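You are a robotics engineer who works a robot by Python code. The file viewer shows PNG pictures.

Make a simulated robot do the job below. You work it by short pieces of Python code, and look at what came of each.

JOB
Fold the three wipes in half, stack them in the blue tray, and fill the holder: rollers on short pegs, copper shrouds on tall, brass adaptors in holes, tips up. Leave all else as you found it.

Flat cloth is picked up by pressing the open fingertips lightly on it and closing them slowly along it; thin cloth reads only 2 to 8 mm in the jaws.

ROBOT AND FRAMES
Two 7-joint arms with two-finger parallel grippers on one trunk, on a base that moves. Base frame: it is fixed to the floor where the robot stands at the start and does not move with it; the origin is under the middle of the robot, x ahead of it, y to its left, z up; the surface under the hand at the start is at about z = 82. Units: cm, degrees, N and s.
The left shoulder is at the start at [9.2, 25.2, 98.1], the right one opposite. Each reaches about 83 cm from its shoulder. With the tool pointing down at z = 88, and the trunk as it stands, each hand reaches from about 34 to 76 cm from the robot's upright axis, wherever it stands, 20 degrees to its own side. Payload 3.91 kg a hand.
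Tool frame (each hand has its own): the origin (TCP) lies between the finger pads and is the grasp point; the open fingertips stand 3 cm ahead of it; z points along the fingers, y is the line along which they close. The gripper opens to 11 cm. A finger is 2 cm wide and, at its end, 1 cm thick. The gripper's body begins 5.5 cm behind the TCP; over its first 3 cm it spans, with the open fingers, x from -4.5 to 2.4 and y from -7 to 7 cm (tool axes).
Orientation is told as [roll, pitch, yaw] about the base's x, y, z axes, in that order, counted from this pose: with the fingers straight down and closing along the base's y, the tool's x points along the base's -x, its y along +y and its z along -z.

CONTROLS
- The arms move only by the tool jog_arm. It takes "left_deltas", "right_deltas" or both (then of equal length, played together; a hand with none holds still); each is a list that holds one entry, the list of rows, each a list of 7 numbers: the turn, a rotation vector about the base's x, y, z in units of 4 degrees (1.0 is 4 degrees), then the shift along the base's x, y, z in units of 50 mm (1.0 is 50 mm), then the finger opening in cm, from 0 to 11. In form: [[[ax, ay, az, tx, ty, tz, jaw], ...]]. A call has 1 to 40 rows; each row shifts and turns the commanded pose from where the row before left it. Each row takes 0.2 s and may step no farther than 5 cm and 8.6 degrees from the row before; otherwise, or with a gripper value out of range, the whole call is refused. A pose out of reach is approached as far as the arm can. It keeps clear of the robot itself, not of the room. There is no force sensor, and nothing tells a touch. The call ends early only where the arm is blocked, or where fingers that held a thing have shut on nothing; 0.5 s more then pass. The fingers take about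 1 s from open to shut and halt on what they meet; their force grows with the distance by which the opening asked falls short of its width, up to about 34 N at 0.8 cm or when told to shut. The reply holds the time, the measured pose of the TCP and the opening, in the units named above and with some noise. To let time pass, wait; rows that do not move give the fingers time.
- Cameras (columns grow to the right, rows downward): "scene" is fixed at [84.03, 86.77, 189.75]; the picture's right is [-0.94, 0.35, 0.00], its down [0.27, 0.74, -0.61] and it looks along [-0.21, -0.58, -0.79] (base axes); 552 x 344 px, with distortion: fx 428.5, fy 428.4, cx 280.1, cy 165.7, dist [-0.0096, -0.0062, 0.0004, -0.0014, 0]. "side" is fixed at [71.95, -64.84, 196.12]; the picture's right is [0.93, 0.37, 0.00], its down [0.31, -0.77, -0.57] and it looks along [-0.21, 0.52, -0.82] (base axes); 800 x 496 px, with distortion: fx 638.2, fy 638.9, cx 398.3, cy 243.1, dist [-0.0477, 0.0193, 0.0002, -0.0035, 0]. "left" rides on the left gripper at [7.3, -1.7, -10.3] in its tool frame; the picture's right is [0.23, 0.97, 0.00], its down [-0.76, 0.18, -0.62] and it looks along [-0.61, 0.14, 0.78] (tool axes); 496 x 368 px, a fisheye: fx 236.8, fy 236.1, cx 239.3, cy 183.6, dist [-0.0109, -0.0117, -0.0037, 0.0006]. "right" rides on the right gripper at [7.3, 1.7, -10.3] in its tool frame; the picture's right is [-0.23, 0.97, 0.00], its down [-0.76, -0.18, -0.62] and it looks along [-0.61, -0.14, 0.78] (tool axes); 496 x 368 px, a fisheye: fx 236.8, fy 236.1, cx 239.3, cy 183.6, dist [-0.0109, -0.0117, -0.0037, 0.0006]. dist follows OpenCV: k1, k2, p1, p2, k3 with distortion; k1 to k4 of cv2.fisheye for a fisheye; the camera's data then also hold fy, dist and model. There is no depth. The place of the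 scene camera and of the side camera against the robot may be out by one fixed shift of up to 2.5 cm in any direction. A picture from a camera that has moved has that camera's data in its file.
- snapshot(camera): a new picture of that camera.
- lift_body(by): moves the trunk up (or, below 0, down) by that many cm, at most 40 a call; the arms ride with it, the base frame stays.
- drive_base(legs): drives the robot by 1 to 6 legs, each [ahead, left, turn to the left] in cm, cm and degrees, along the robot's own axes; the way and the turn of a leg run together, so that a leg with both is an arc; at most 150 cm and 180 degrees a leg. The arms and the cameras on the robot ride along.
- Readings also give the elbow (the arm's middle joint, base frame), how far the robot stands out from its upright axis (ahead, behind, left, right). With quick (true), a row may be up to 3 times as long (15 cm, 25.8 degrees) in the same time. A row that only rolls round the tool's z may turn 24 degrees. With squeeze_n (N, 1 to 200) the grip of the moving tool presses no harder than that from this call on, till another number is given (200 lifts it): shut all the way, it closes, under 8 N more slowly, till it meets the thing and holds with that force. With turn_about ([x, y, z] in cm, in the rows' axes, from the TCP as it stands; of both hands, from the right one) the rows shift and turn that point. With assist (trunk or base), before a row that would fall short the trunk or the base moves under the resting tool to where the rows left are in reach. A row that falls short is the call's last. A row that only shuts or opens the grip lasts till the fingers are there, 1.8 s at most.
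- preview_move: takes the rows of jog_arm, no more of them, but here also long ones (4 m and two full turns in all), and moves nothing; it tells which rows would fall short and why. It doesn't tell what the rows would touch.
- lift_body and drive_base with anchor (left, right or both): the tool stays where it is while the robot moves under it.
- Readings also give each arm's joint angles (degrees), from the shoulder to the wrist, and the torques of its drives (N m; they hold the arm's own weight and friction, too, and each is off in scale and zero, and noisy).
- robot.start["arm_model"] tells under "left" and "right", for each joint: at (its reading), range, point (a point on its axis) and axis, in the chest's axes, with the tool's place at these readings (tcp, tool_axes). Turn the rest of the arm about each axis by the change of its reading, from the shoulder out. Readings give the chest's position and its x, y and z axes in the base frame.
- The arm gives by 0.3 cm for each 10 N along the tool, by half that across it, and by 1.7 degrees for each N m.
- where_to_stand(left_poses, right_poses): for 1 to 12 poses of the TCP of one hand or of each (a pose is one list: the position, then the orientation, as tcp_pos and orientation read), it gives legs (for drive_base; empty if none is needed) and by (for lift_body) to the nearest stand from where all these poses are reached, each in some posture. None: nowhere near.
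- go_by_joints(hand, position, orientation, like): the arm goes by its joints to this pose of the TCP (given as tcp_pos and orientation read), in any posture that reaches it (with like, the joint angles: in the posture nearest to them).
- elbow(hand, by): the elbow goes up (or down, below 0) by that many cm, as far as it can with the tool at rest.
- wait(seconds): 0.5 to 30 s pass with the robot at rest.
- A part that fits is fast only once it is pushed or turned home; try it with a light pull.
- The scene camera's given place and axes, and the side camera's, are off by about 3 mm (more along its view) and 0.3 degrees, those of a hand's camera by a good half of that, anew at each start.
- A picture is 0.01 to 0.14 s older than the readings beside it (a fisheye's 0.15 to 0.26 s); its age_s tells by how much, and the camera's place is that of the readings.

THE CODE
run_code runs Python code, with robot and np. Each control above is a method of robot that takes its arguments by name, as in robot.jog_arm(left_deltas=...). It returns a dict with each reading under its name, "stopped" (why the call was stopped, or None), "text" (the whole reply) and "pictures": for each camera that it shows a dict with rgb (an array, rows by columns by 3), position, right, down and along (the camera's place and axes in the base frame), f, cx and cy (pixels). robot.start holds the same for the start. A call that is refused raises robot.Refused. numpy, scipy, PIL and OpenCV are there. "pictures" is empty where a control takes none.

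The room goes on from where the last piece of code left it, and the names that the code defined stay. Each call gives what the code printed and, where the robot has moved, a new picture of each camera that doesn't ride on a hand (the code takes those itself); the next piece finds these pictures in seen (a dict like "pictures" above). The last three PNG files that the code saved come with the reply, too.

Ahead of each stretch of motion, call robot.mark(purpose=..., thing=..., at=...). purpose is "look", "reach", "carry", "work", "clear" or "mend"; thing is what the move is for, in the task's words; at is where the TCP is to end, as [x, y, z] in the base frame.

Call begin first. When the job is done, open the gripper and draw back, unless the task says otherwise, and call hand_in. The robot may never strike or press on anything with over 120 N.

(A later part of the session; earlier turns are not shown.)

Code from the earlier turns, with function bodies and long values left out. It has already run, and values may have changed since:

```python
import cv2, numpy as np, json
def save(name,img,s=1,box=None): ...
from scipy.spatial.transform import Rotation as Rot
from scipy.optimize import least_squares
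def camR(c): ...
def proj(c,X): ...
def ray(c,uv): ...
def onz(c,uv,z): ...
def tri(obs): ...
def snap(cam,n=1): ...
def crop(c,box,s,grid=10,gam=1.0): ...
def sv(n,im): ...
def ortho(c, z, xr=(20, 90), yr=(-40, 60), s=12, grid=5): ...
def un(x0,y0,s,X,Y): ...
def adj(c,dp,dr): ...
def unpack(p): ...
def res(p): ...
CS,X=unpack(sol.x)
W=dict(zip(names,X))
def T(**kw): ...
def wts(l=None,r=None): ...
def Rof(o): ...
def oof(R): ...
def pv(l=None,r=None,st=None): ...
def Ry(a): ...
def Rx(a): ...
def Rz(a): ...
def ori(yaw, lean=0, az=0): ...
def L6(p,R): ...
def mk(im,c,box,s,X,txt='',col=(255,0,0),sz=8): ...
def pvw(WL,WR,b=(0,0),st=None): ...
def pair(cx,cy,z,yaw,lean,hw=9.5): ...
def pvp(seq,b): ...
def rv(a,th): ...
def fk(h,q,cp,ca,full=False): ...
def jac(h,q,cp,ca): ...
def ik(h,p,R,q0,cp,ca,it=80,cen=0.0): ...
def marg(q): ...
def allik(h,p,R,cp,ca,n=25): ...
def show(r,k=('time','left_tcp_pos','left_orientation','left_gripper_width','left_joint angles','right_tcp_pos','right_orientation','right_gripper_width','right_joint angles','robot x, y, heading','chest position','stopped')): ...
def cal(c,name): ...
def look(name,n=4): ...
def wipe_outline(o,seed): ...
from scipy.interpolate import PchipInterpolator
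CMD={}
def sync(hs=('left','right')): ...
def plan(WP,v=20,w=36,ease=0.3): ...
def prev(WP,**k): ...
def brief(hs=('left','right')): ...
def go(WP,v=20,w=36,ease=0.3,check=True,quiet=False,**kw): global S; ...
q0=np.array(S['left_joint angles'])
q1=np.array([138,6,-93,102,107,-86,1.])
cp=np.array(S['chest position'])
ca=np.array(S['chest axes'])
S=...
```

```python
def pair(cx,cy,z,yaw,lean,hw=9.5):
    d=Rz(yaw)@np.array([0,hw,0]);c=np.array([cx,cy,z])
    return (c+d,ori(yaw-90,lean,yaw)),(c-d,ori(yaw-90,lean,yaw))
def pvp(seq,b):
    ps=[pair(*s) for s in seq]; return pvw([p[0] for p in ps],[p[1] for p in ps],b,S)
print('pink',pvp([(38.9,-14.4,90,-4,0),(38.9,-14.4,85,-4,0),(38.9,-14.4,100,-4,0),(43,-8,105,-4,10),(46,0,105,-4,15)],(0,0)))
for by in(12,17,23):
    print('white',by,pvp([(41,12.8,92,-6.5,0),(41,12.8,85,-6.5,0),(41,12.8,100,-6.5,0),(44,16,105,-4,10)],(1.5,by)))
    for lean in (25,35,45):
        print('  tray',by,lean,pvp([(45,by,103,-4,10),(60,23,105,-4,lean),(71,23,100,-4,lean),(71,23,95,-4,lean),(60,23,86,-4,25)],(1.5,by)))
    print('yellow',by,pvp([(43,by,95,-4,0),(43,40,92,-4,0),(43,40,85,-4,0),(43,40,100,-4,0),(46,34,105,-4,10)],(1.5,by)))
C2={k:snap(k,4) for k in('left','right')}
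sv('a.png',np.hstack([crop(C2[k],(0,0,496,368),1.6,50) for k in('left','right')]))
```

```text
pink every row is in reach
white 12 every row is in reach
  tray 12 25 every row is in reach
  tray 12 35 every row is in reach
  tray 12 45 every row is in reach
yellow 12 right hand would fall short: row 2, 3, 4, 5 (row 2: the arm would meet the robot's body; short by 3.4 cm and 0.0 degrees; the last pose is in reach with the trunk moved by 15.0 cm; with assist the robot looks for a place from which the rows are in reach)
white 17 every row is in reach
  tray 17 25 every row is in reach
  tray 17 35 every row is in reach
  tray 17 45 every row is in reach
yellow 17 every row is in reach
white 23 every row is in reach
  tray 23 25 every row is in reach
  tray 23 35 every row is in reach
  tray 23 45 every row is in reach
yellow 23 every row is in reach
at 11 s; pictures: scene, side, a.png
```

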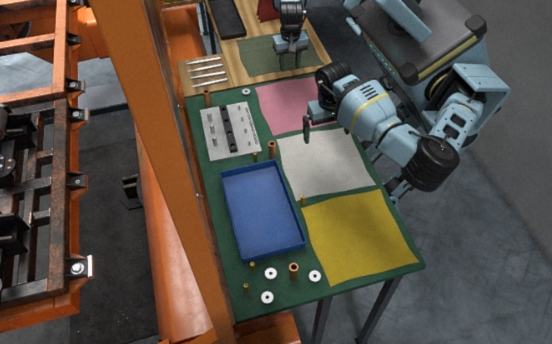

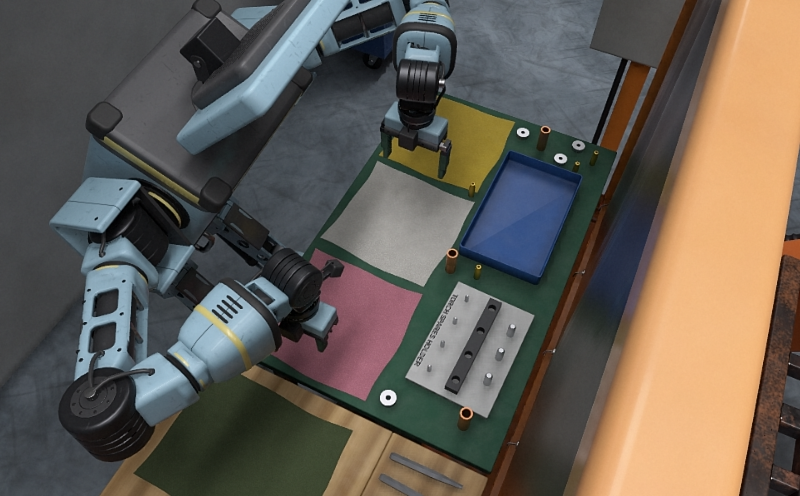

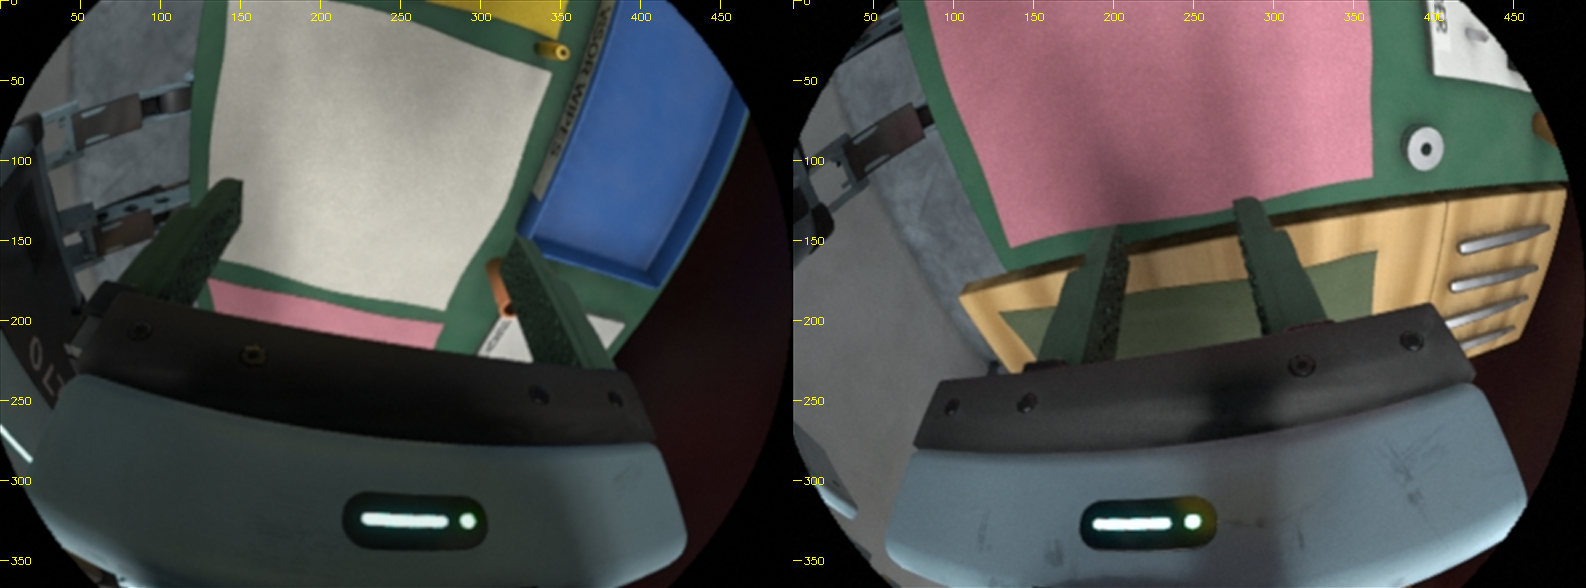

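```python
(pl,Rl),(pr,Rr)=pair(38.9,-14.4,86.2,-4,0)
robot.mark(purpose='reach',thing='pink wipe',at=[float(pl[0]),float(pl[1]),85.0])
go({'left':[(pl+[0.3,2,4],Rl,4.5),(pl,Rl,4.5)],'right':[(pr+[0,0,2.5],Rr,4.5),(pr,Rr,4.5)]},v=[20,12])
S0=dict(S)
C3={k:snap(k,4) for k in('left','right')}
ims=[]
for k in('left','right'):
    box=(0,0,496,260);im=crop(C3[k],box,3,50)
    for n in W: 
        if (W[n]-C3[k]['position'])@C3[k]['along']>0: mk(im,C3[k],box,3,W[n],n)
    ims.append(im)
sv('a.png',np.vstack(ims))
```

```text
left t 12.8 pos [39.59, -5.0, 86.13] err [ 0.03 -0.08 -0.07] ori [-0.2, 0.2, -94.1] w 4.5 q [126.7, 5.4, -99.3, 103.9, 93.3, -80.4, 3.7] tq [16.46, 1.14, 8.05, -0.58, -0.07, 0.07, -0.08]
right t 12.8 pos [38.2, -23.85, 86.26] err [-0.04  0.03  0.06] ori [-0.2, -0.1, -94.1] w 4.5 q [132.3, 58.6, -107.2, 133.4, -91.1, 80.6, -11.8] tq [8.28, 2.17, 8.9, 1.22, 0.24, 0.05, -0.15]
at 13 s; pictures: scene, side, a.png
```

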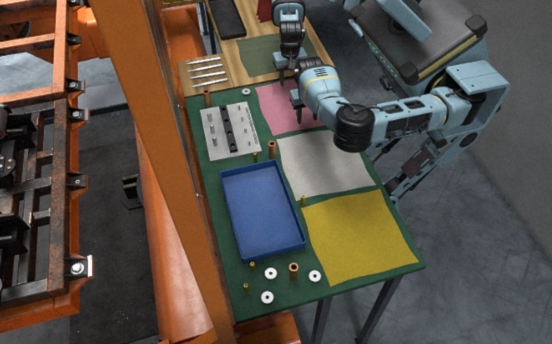

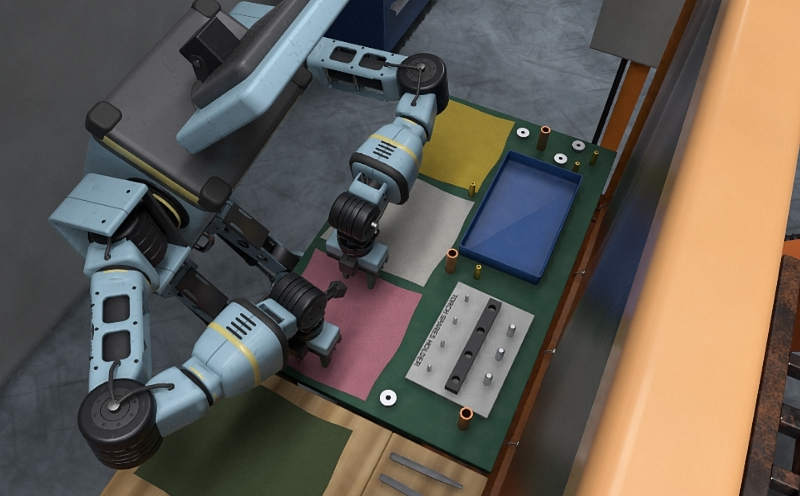

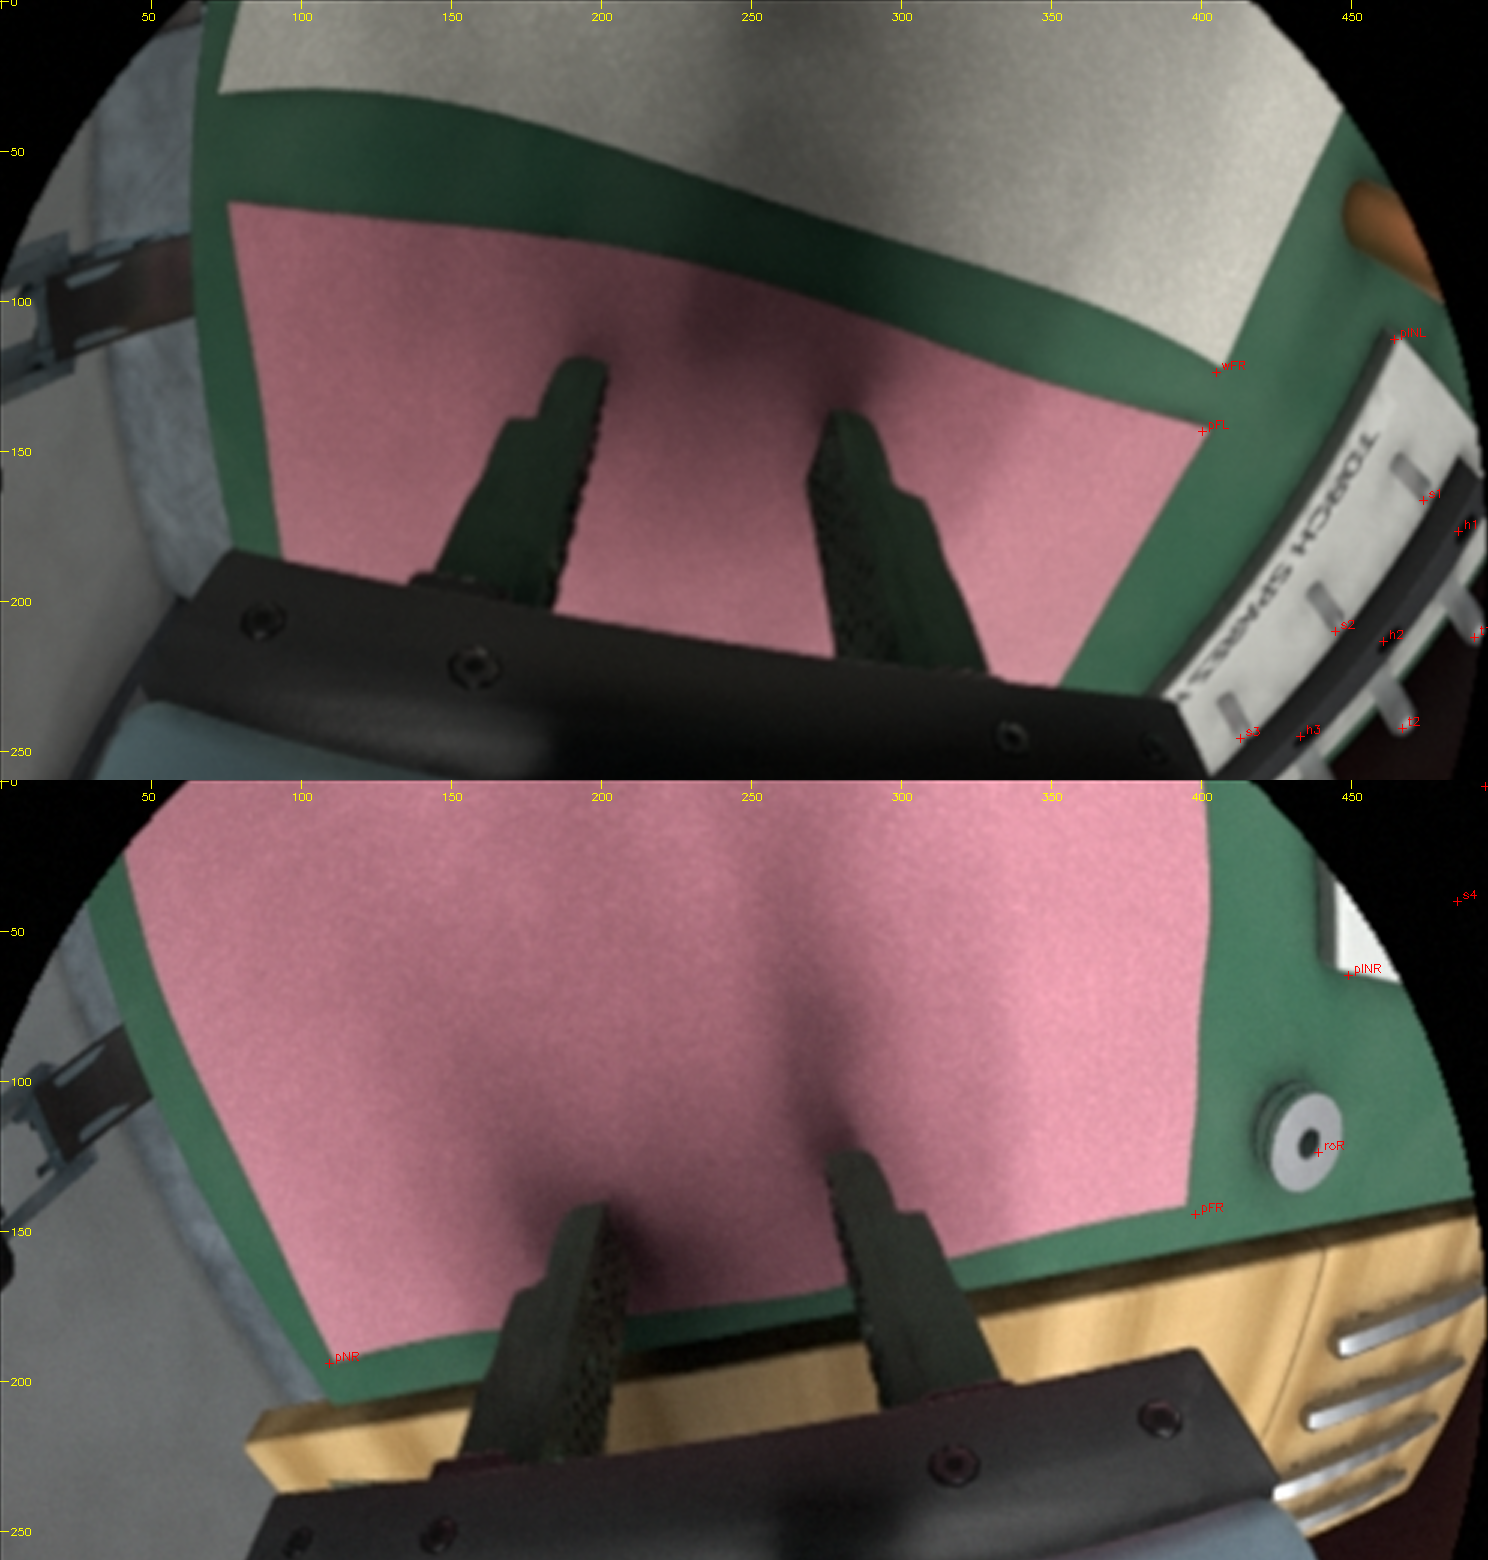

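```python
def pnp(c,pts,rot=0.2):
    def f(p):
        d=adj(c,p[:3],p[3:]); return np.r_[np.concatenate([(proj(d,X)[0]-uv)/0.6 for X,uv in pts]),p[3:]/rot]
    s=least_squares(f,np.zeros(6)); return s.x,s.fun[:-3]*0.6
u3=lambda X,Y:un(0,0,3,X,Y)
print(pnp(C3['left'],[(W['pFL'],u3(1211,428)),(W['wFR'],u3(1224,369)),([27.15,-0.8,82.14],u3(228,202)),(W['plNL'],u3(1398,331))]))
print(pnp(C3['right'],[(W['pNR'],u3(334,578)),(W['pFR'],u3(1187,424)),(W['roR'],u3(1309,363)),(W['plNR'],u3(1337,189))]))
print(onz(C3['left'],[u3(228,202),u3(1211,428),u3(218,94),u3(1224,369)],82.14+0.3))
print(onz(C3['right'],[u3(334,578),u3(1187,424)],82.14-0.3))
```

```text
(array([-0.23, -0.26,  0.01,  0.1 , -0.02,  0.04]), array([-0.14, -0.91,  0.03, -0.67, -0.02,  0.35,  0.29,  1.34]))
(array([ 0.01,  0.  ,  0.39, -0.03, -0.16, -0.18]), array([-0.02, -0.48,  0.09,  0.42,  0.  ,  0.31, -0.05, -0.31]))
[[27.61 -0.47 82.44]
 [52.35 -2.49 82.44]
 [27.31  2.23 82.44]
 [51.87 -0.81 82.44]]
[[ 25.3  -25.56  81.84]
 [ 50.51 -27.54  81.84]]
at 13 s; pictures: none, as the robot has not moved
```

```python
def wrench(h,A,B):
    cp=np.array(B['chest position']);ca=np.array(B['chest axes'])
    p,R,J,_=jac(h,B[h+'_joint angles'],cp,ca); Jv=J[:3]/100
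    d=np.array(B[h+'_joint torques'])-np.array(A[h+'_joint torques'])
    return -np.linalg.lstsq(Jv.T,d,rcond=None)[0].round(1), d.round(2)
go({'left':[([39.75,-4.8,85.0],)],'right':[([38.25,-23.9,84.6],)]},v=3)
for h in('left','right'): print(h,wrench(h,S0,S))
C4={k:snap(k,4) for k in('left','right')}
print(pnp.__name__)
sv('a.png',np.vstack([crop(C4[k],(0,0,496,260),3,50) for k in('left','right')]))
```

```text
left t 14.1 pos [39.71, -4.87, 85.29] err [-0.04 -0.07  0.29] ori [0.2, 0.2, -94.1] w 4.47 q [125.9, 5.5, -100.0, 103.9, 92.0, -79.8, 3.8] tq [13.95, 0.15, 5.81, -0.82, -0.22, 0.29, -0.07]
right t 14.1 pos [38.2, -23.86, 84.82] err [-0.05  0.04  0.22] ori [-0.1, -0.1, -94.1] w 4.5 q [132.0, 58.1, -110.0, 133.1, -93.3, 78.4, -11.6] tq [7.5, 2.01, 7.43, 1.33, 0.19, -0.04, -0.22]
left (array([-0.6,  2.5,  8.5]), array([-2.51, -0.99, -2.24, -0.24, -0.15,  0.22,  0.01]))
right (array([0.3, 0. , 3.6]), array([-0.78, -0.16, -1.47,  0.11, -0.05, -0.09, -0.07]))
pnp
at 14 s; pictures: scene, side, a.png
```

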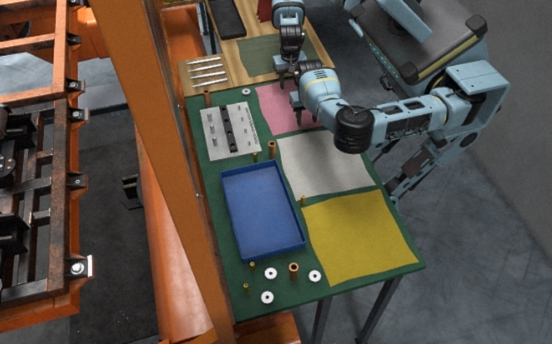

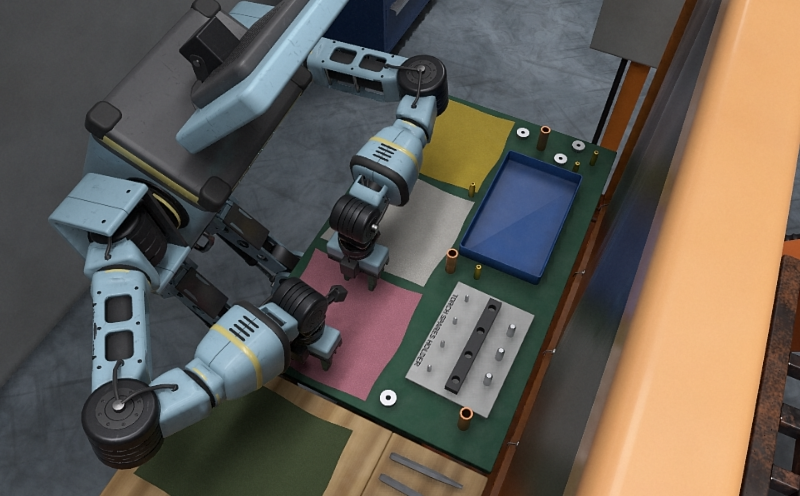

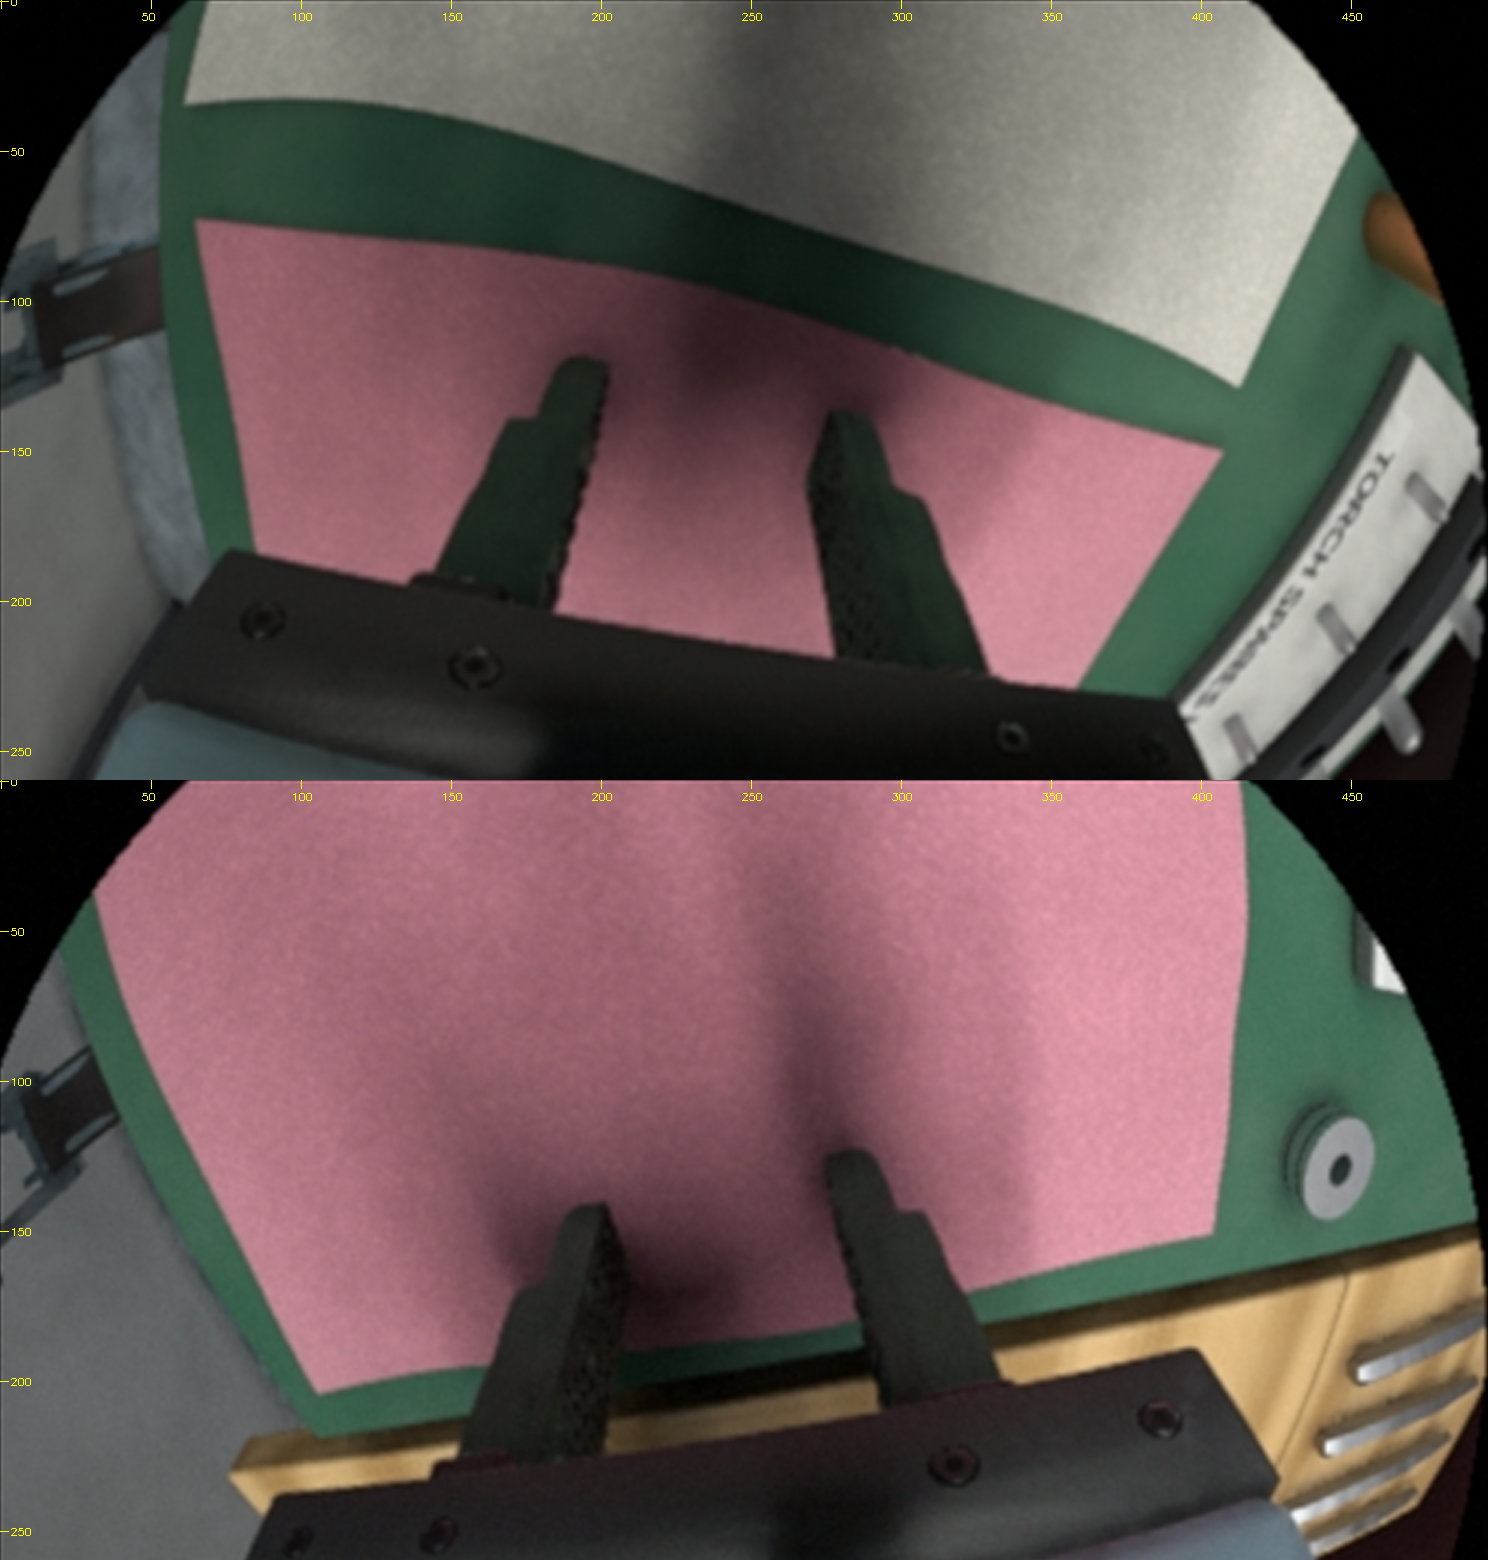

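```python
def grip(js,hs=('left','right'),dz=None,**kw):
    global S
    rows=[[0,0,0,0,0,(0 if dz is None else dz[i]/5),float(j)] for i,j in enumerate(js)]
    S=robot.jog_arm(**{h+'_deltas':[rows] for h in hs},**kw)
    for h in hs:
        CMD[h][2]=float(js[-1])
        if dz is not None: CMD[h][0]=CMD[h][0]+[0,0,sum(dz)]
    brief(hs)
robot.mark(purpose='work',thing='pink wipe',at=[39.75,-4.8,85.0])
grip([4,3.5,3,2.5,2,1.5,1,0.5,0,0])
C4={k:snap(k,3) for k in('left','right')}
sv('a.png',np.vstack([crop(C4[k],(0,0,496,260),3,50) for k in('left','right')]))
```

```text
left t 18.3 pos [39.79, -4.85, 85.27] err [ 0.04 -0.05  0.27] ori [0.4, 0.3, -94.2] w 0.23 q [125.9, 5.4, -100.0, 103.8, 91.7, -80.0, 3.7] tq [13.84, 0.3, 5.66, -0.29, 0.25, 0.03, -0.07]
right t 18.3 pos [38.19, -23.81, 84.82] err [-0.06  0.09  0.22] ori [-0.4, -0.3, -94.0] w 0.23 q [131.9, 57.9, -109.9, 132.9, -93.0, 78.6, -11.6] tq [7.92, 2.45, 8.88, 0.15, -0.15, 0.05, -0.3]
at 18 s; pictures: scene, side, a.png
```

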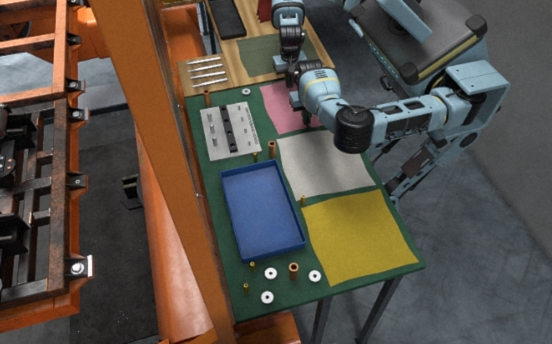

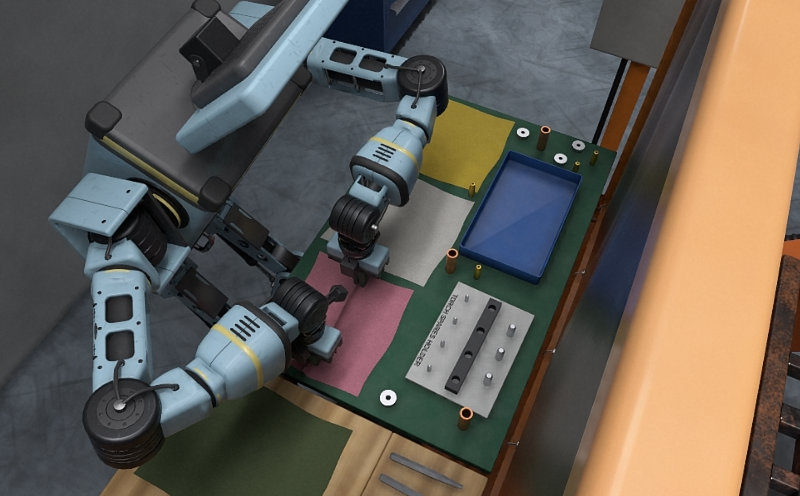

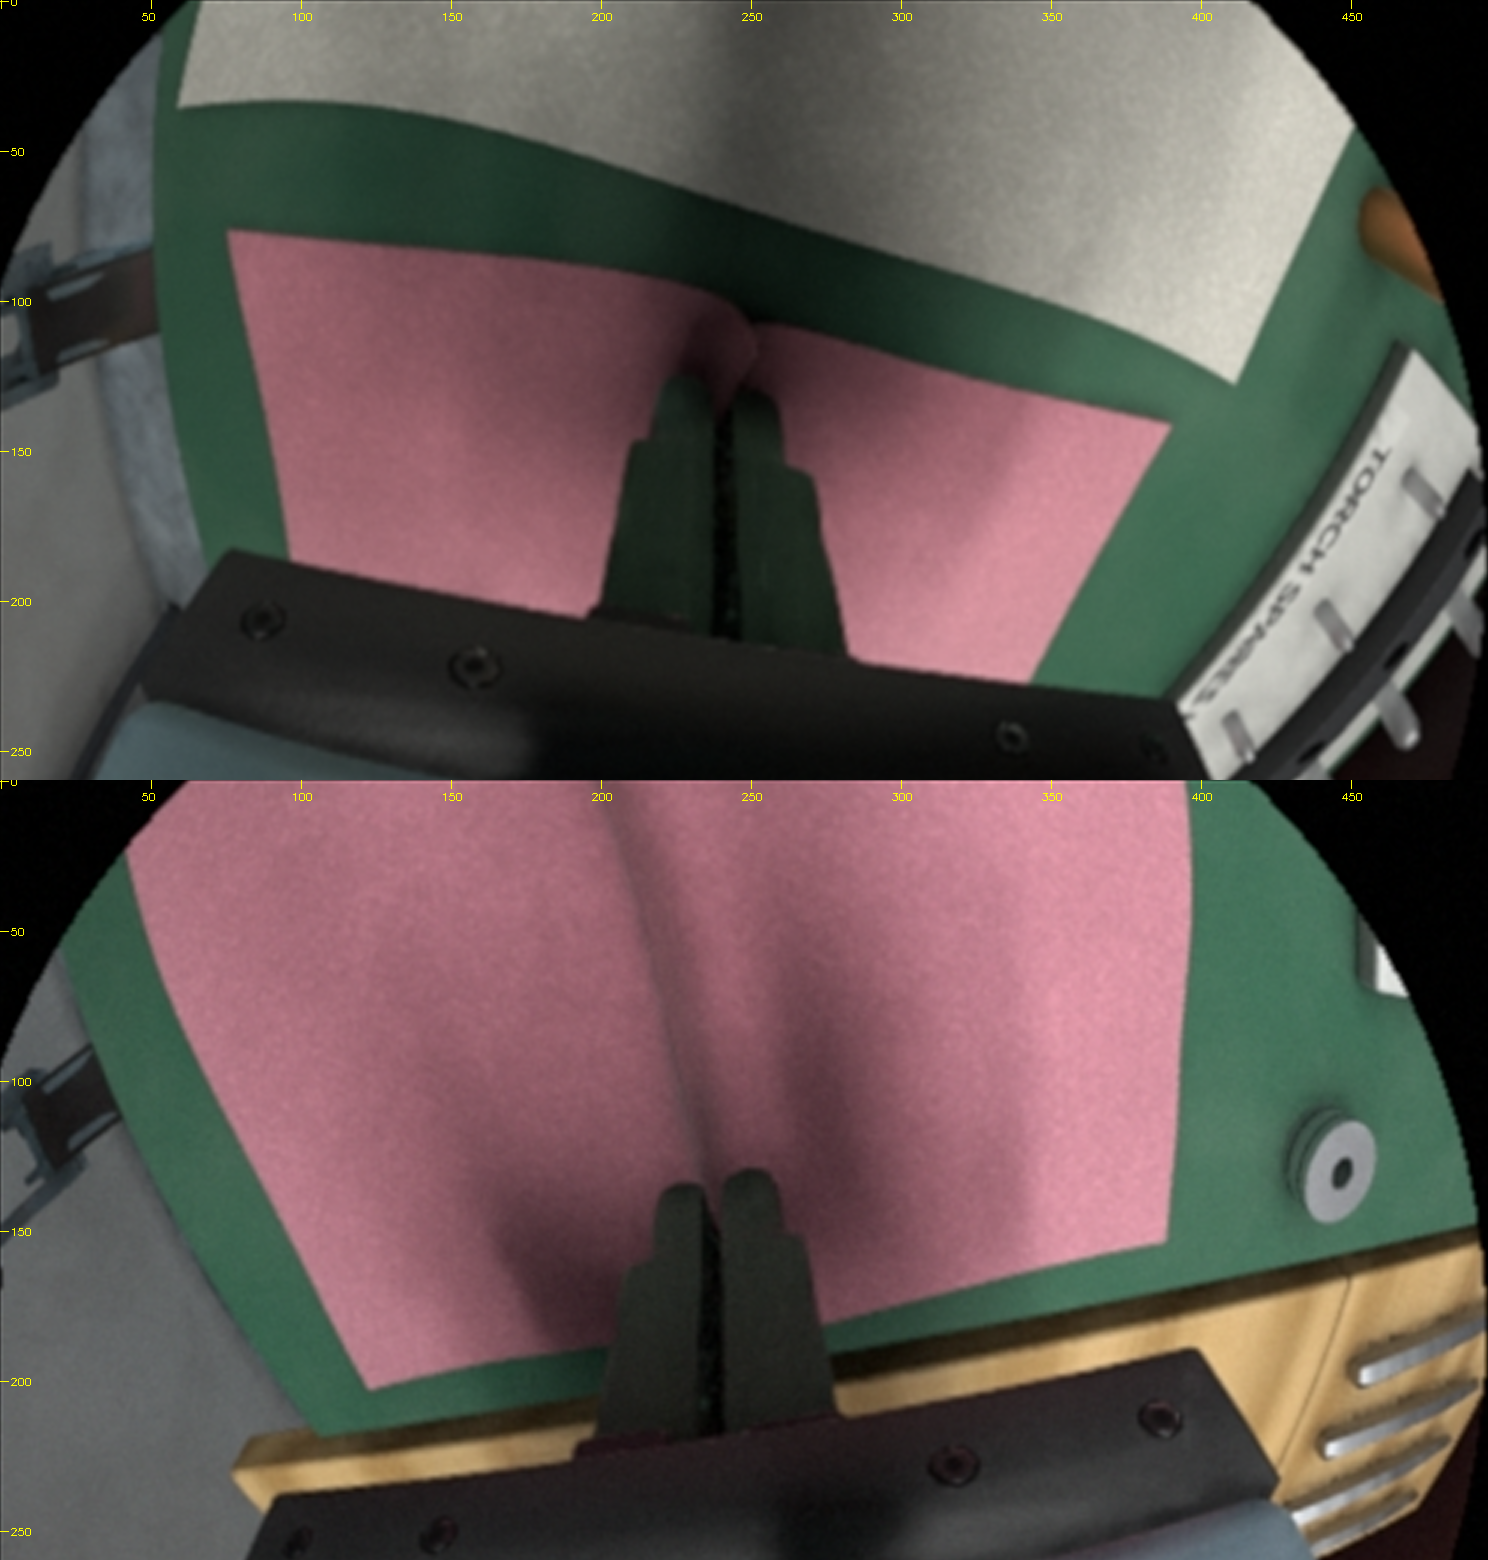

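```python
print(onz(adj(C4['left'],[-0.23,-0.26,0.01],[0,0,0]),[u3(228,230),u3(1172,425)],82.14))
print(onz(adj(C4['right'],[0,0,0.39],[0,0,0]),[u3(370,610),u3(1167,461)],82.14))
robot.mark(purpose='work',thing='pink wipe',at=[41.5,-4.8,102])
pl=CMD['left'][0].copy();pr=CMD['right'][0].copy()
go({'left':[(pl+[0,0,3],),(pl+[0,0,12],),(pl+[2,1,17],)],'right':[(pr+[0,0,3],),(pr+[0,0,12],),(pr+[2,1,17],)]},v=[6,10,10])
C4={k:snap(k,3) for k in('left','right')}
sv('a.png',np.vstack([crop(C4[k],(0,0,496,260),2,50) for k in('left','right')]))
sv('b.png',np.hstack([crop(look('side'),(250,200,450,400),4,20),crop(look('scene'),(220,30,380,190),5,20)]))
```

```text
[[28.09 -1.13 82.14]
 [50.59 -2.75 82.14]]
[[ 27.06 -26.13  82.14]
 [ 49.   -27.45  82.14]]
left t 21.2 pos [41.8, -3.79, 102.04] err [0.05 0.01 0.04] ori [0.1, 0.4, -94.2] w 0.23 q [139.3, 7.7, -86.4, 97.1, 108.3, -94.0, -3.6] tq [16.88, 1.69, 7.91, -2.55, 0.02, -0.26, -0.1]
right t 21.2 pos [40.25, -22.83, 101.68] err [0.   0.07 0.08] ori [-0.1, -0.3, -94.2] w 0.23 q [148.3, 54.2, -96.2, 124.1, -68.2, 94.6, -16.0] tq [9.01, 1.02, 9.22, -2.33, 0.14, 0.16, -0.29]
at 22 s; pictures: scene, side, a.png, b.png
```

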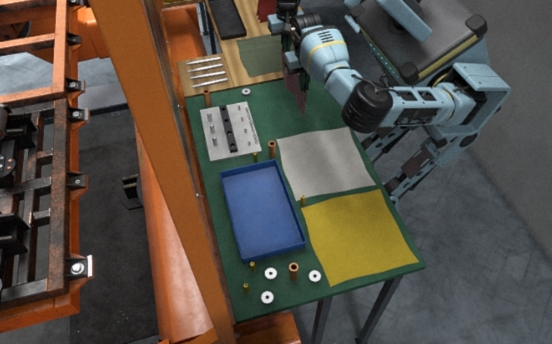

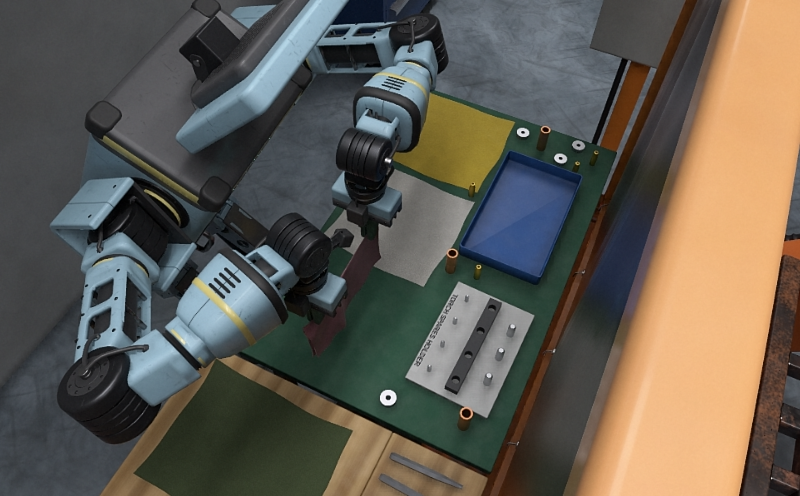

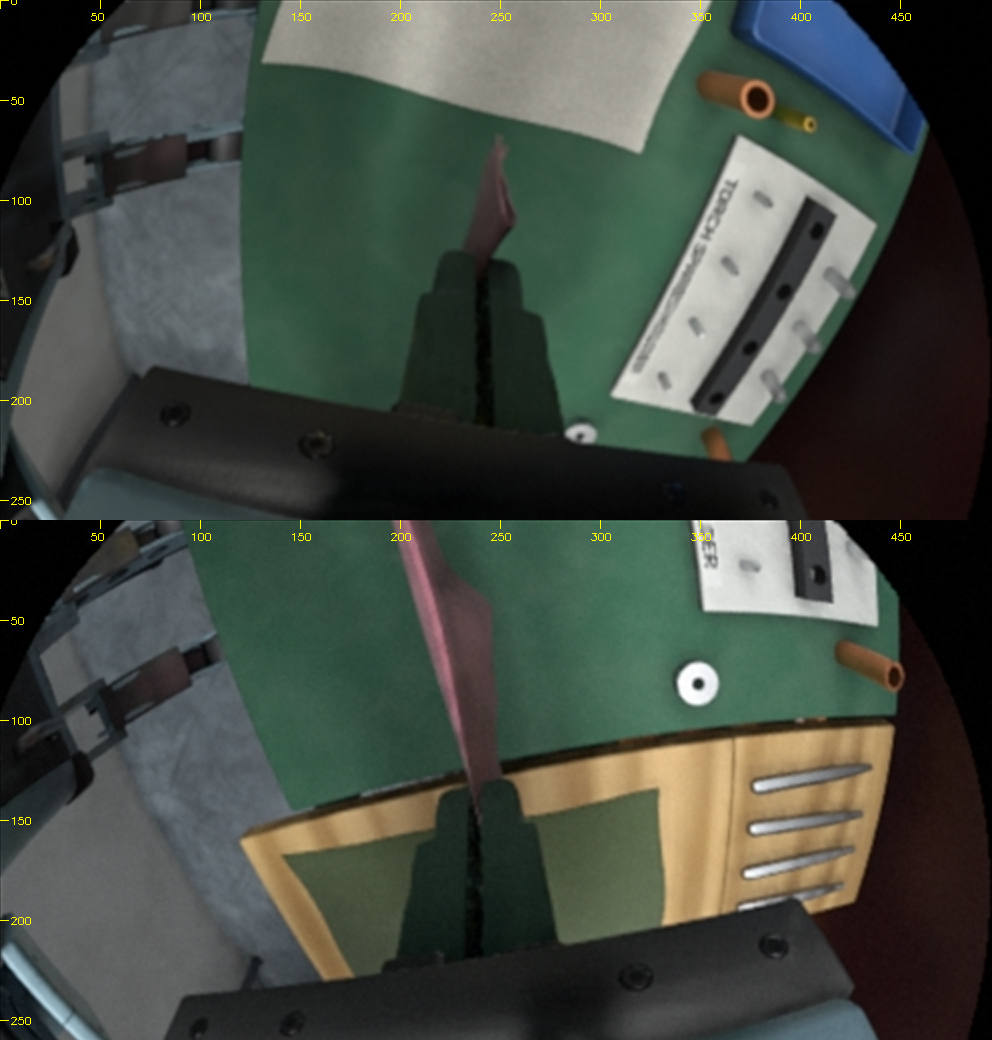

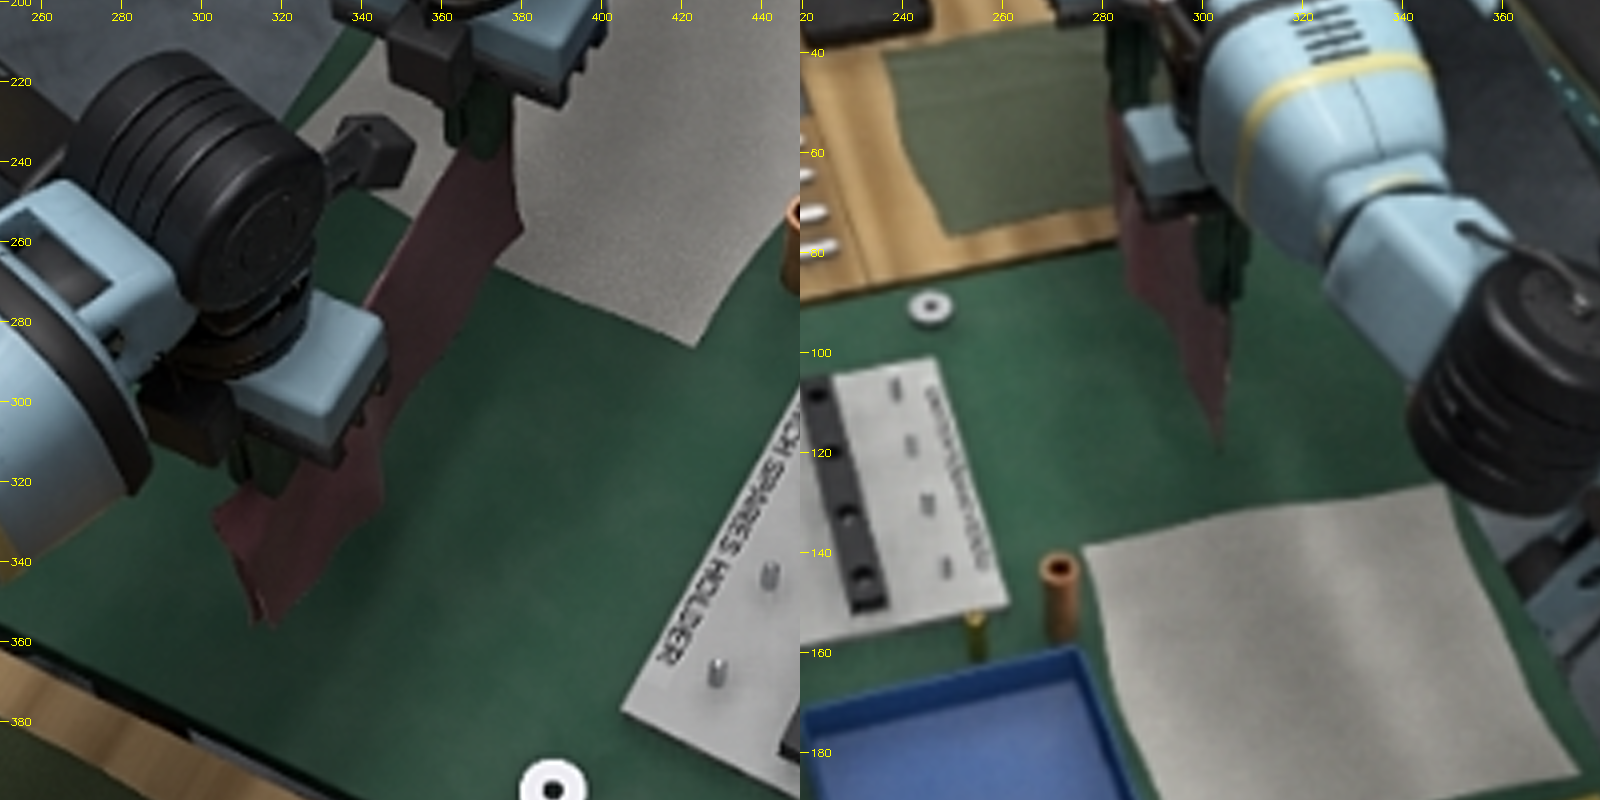

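```python
print(tri([(CS['side'],np.array([380.5,257])),(CS['scene'],np.array([304,120])),(adj(C4['left'],[-0.23,-0.26,0],[0,0,0]),np.array([250,67.3]))]))
robot.mark(purpose='carry',thing='pink wipe',at=[61,33,86.5])
S=robot.drive_base(legs=[[1.2,19,0]]); sync(); brief(); print(S['robot x, y, heading'],S['chest position'],S['stands out'])
```

```text
(array([42.28, -0.94, 87.72]), [array([-1. , -0.5]), array([-0.4,  0.3]), array([0.8, 0.4])])
left t 24.6 pos [42.88, 15.5, 102.04] err [0. 0. 0.] ori [0.1, 0.4, -93.6] w 0.23 q [139.3, 7.6, -86.4, 97.2, 108.3, -93.9, -3.5] tq [17.02, 1.87, 7.66, -2.63, -0.04, -0.16, -0.04]
right t 24.6 pos [41.57, -3.52, 101.63] err [0. 0. 0.] ori [-0.1, -0.3, -93.7] w 0.23 q [148.3, 54.3, -96.3, 124.1, -68.2, 94.5, -16.0] tq [8.62, 0.88, 9.06, -2.24, 0.16, 0.15, -0.29]
[1.27, 19.44, 0.4] [6.94, 19.02, 108.69] [48.0, 31.0, 32.0, 57.0]
at 25 s; pictures: scene, side
```

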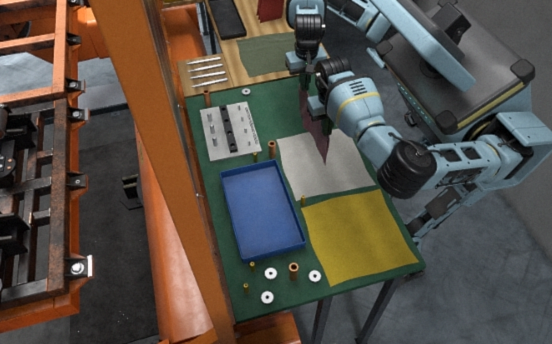

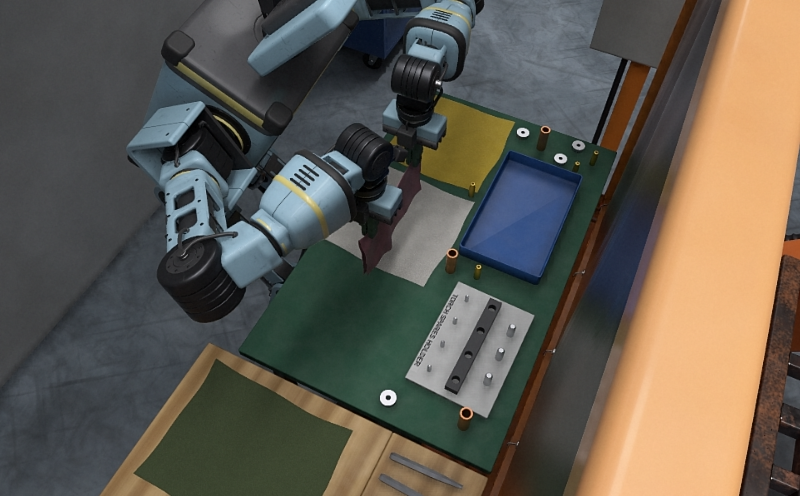

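```python
TC=np.array([65.75,23.44,82.4]); TY=-4.0
OFF={'left':np.array([-0.2,-0.2,0.0]),'right':np.array([0,0,0.4])}
HW=9.52
def tips(c,yaw,lean,jaw=None,hw=None):
    hw=hw or HW; R=ori(yaw-90,lean,yaw); d=Rz(yaw)@np.array([0,hw,0]); c=np.array(c,float)
    return {'left':(c+d-3*R[:,2]-OFF['left'],R,jaw),'right':(c-d-3*R[:,2]-OFF['right'],R,jaw)}
def tray(a,h,lean,jaw=None,b=0): return tips(TC+Rz(TY)@np.array([a,b,h]),TY,lean,jaw)
def both(L): return {h:[x[h] for x in L] for h in('left','right')}
print(np.linalg.norm((CMD['left'][0]+OFF['left']-CMD['right'][0]-OFF['right'])))
HW=np.linalg.norm((CMD['left'][0]+OFF['left']-CMD['right'][0]-OFF['right']))/2
go(both([tips([47,19,99.7],-4,8),tips([56,23.8,99.8],-4,17),tray(2,16.8,25),tray(5.8,14.5,25)]),v=[16,16,14,9],ease=0.5)
C4={k:snap(k,3) for k in('left','right')}
sv('a.png',np.vstack([crop(C4[k],(0,0,496,260),2,50) for k in('left','right')]))
sv('b.png',np.hstack([crop(look('side'),(420,110,620,310),4,20),crop(look('scene'),(180,120,340,280),5,20)]))
```

```text
18.85270802829132
left t 28.6 pos [71.07, 32.78, 99.62] err [-0.06  0.05  0.  ] ori [25.2, 0.1, -94.2] w 0.23 q [131.6, 20.8, -91.0, 67.9, 80.6, -77.5, -46.2] tq [21.14, -0.24, 7.55, -1.67, -0.37, 0.42, -0.14]
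right t 28.6 pos [69.61, 13.79, 99.25] err [-0.    0.07  0.03] ori [24.8, 0.0, -94.0] w 0.23 q [137.5, 9.9, -102.1, 64.7, -93.1, 75.7, -29.6] tq [14.17, 4.68, 8.77, -2.7, -0.1, -0.07, -0.28]
at 29 s; pictures: scene, side, a.png, b.png
```

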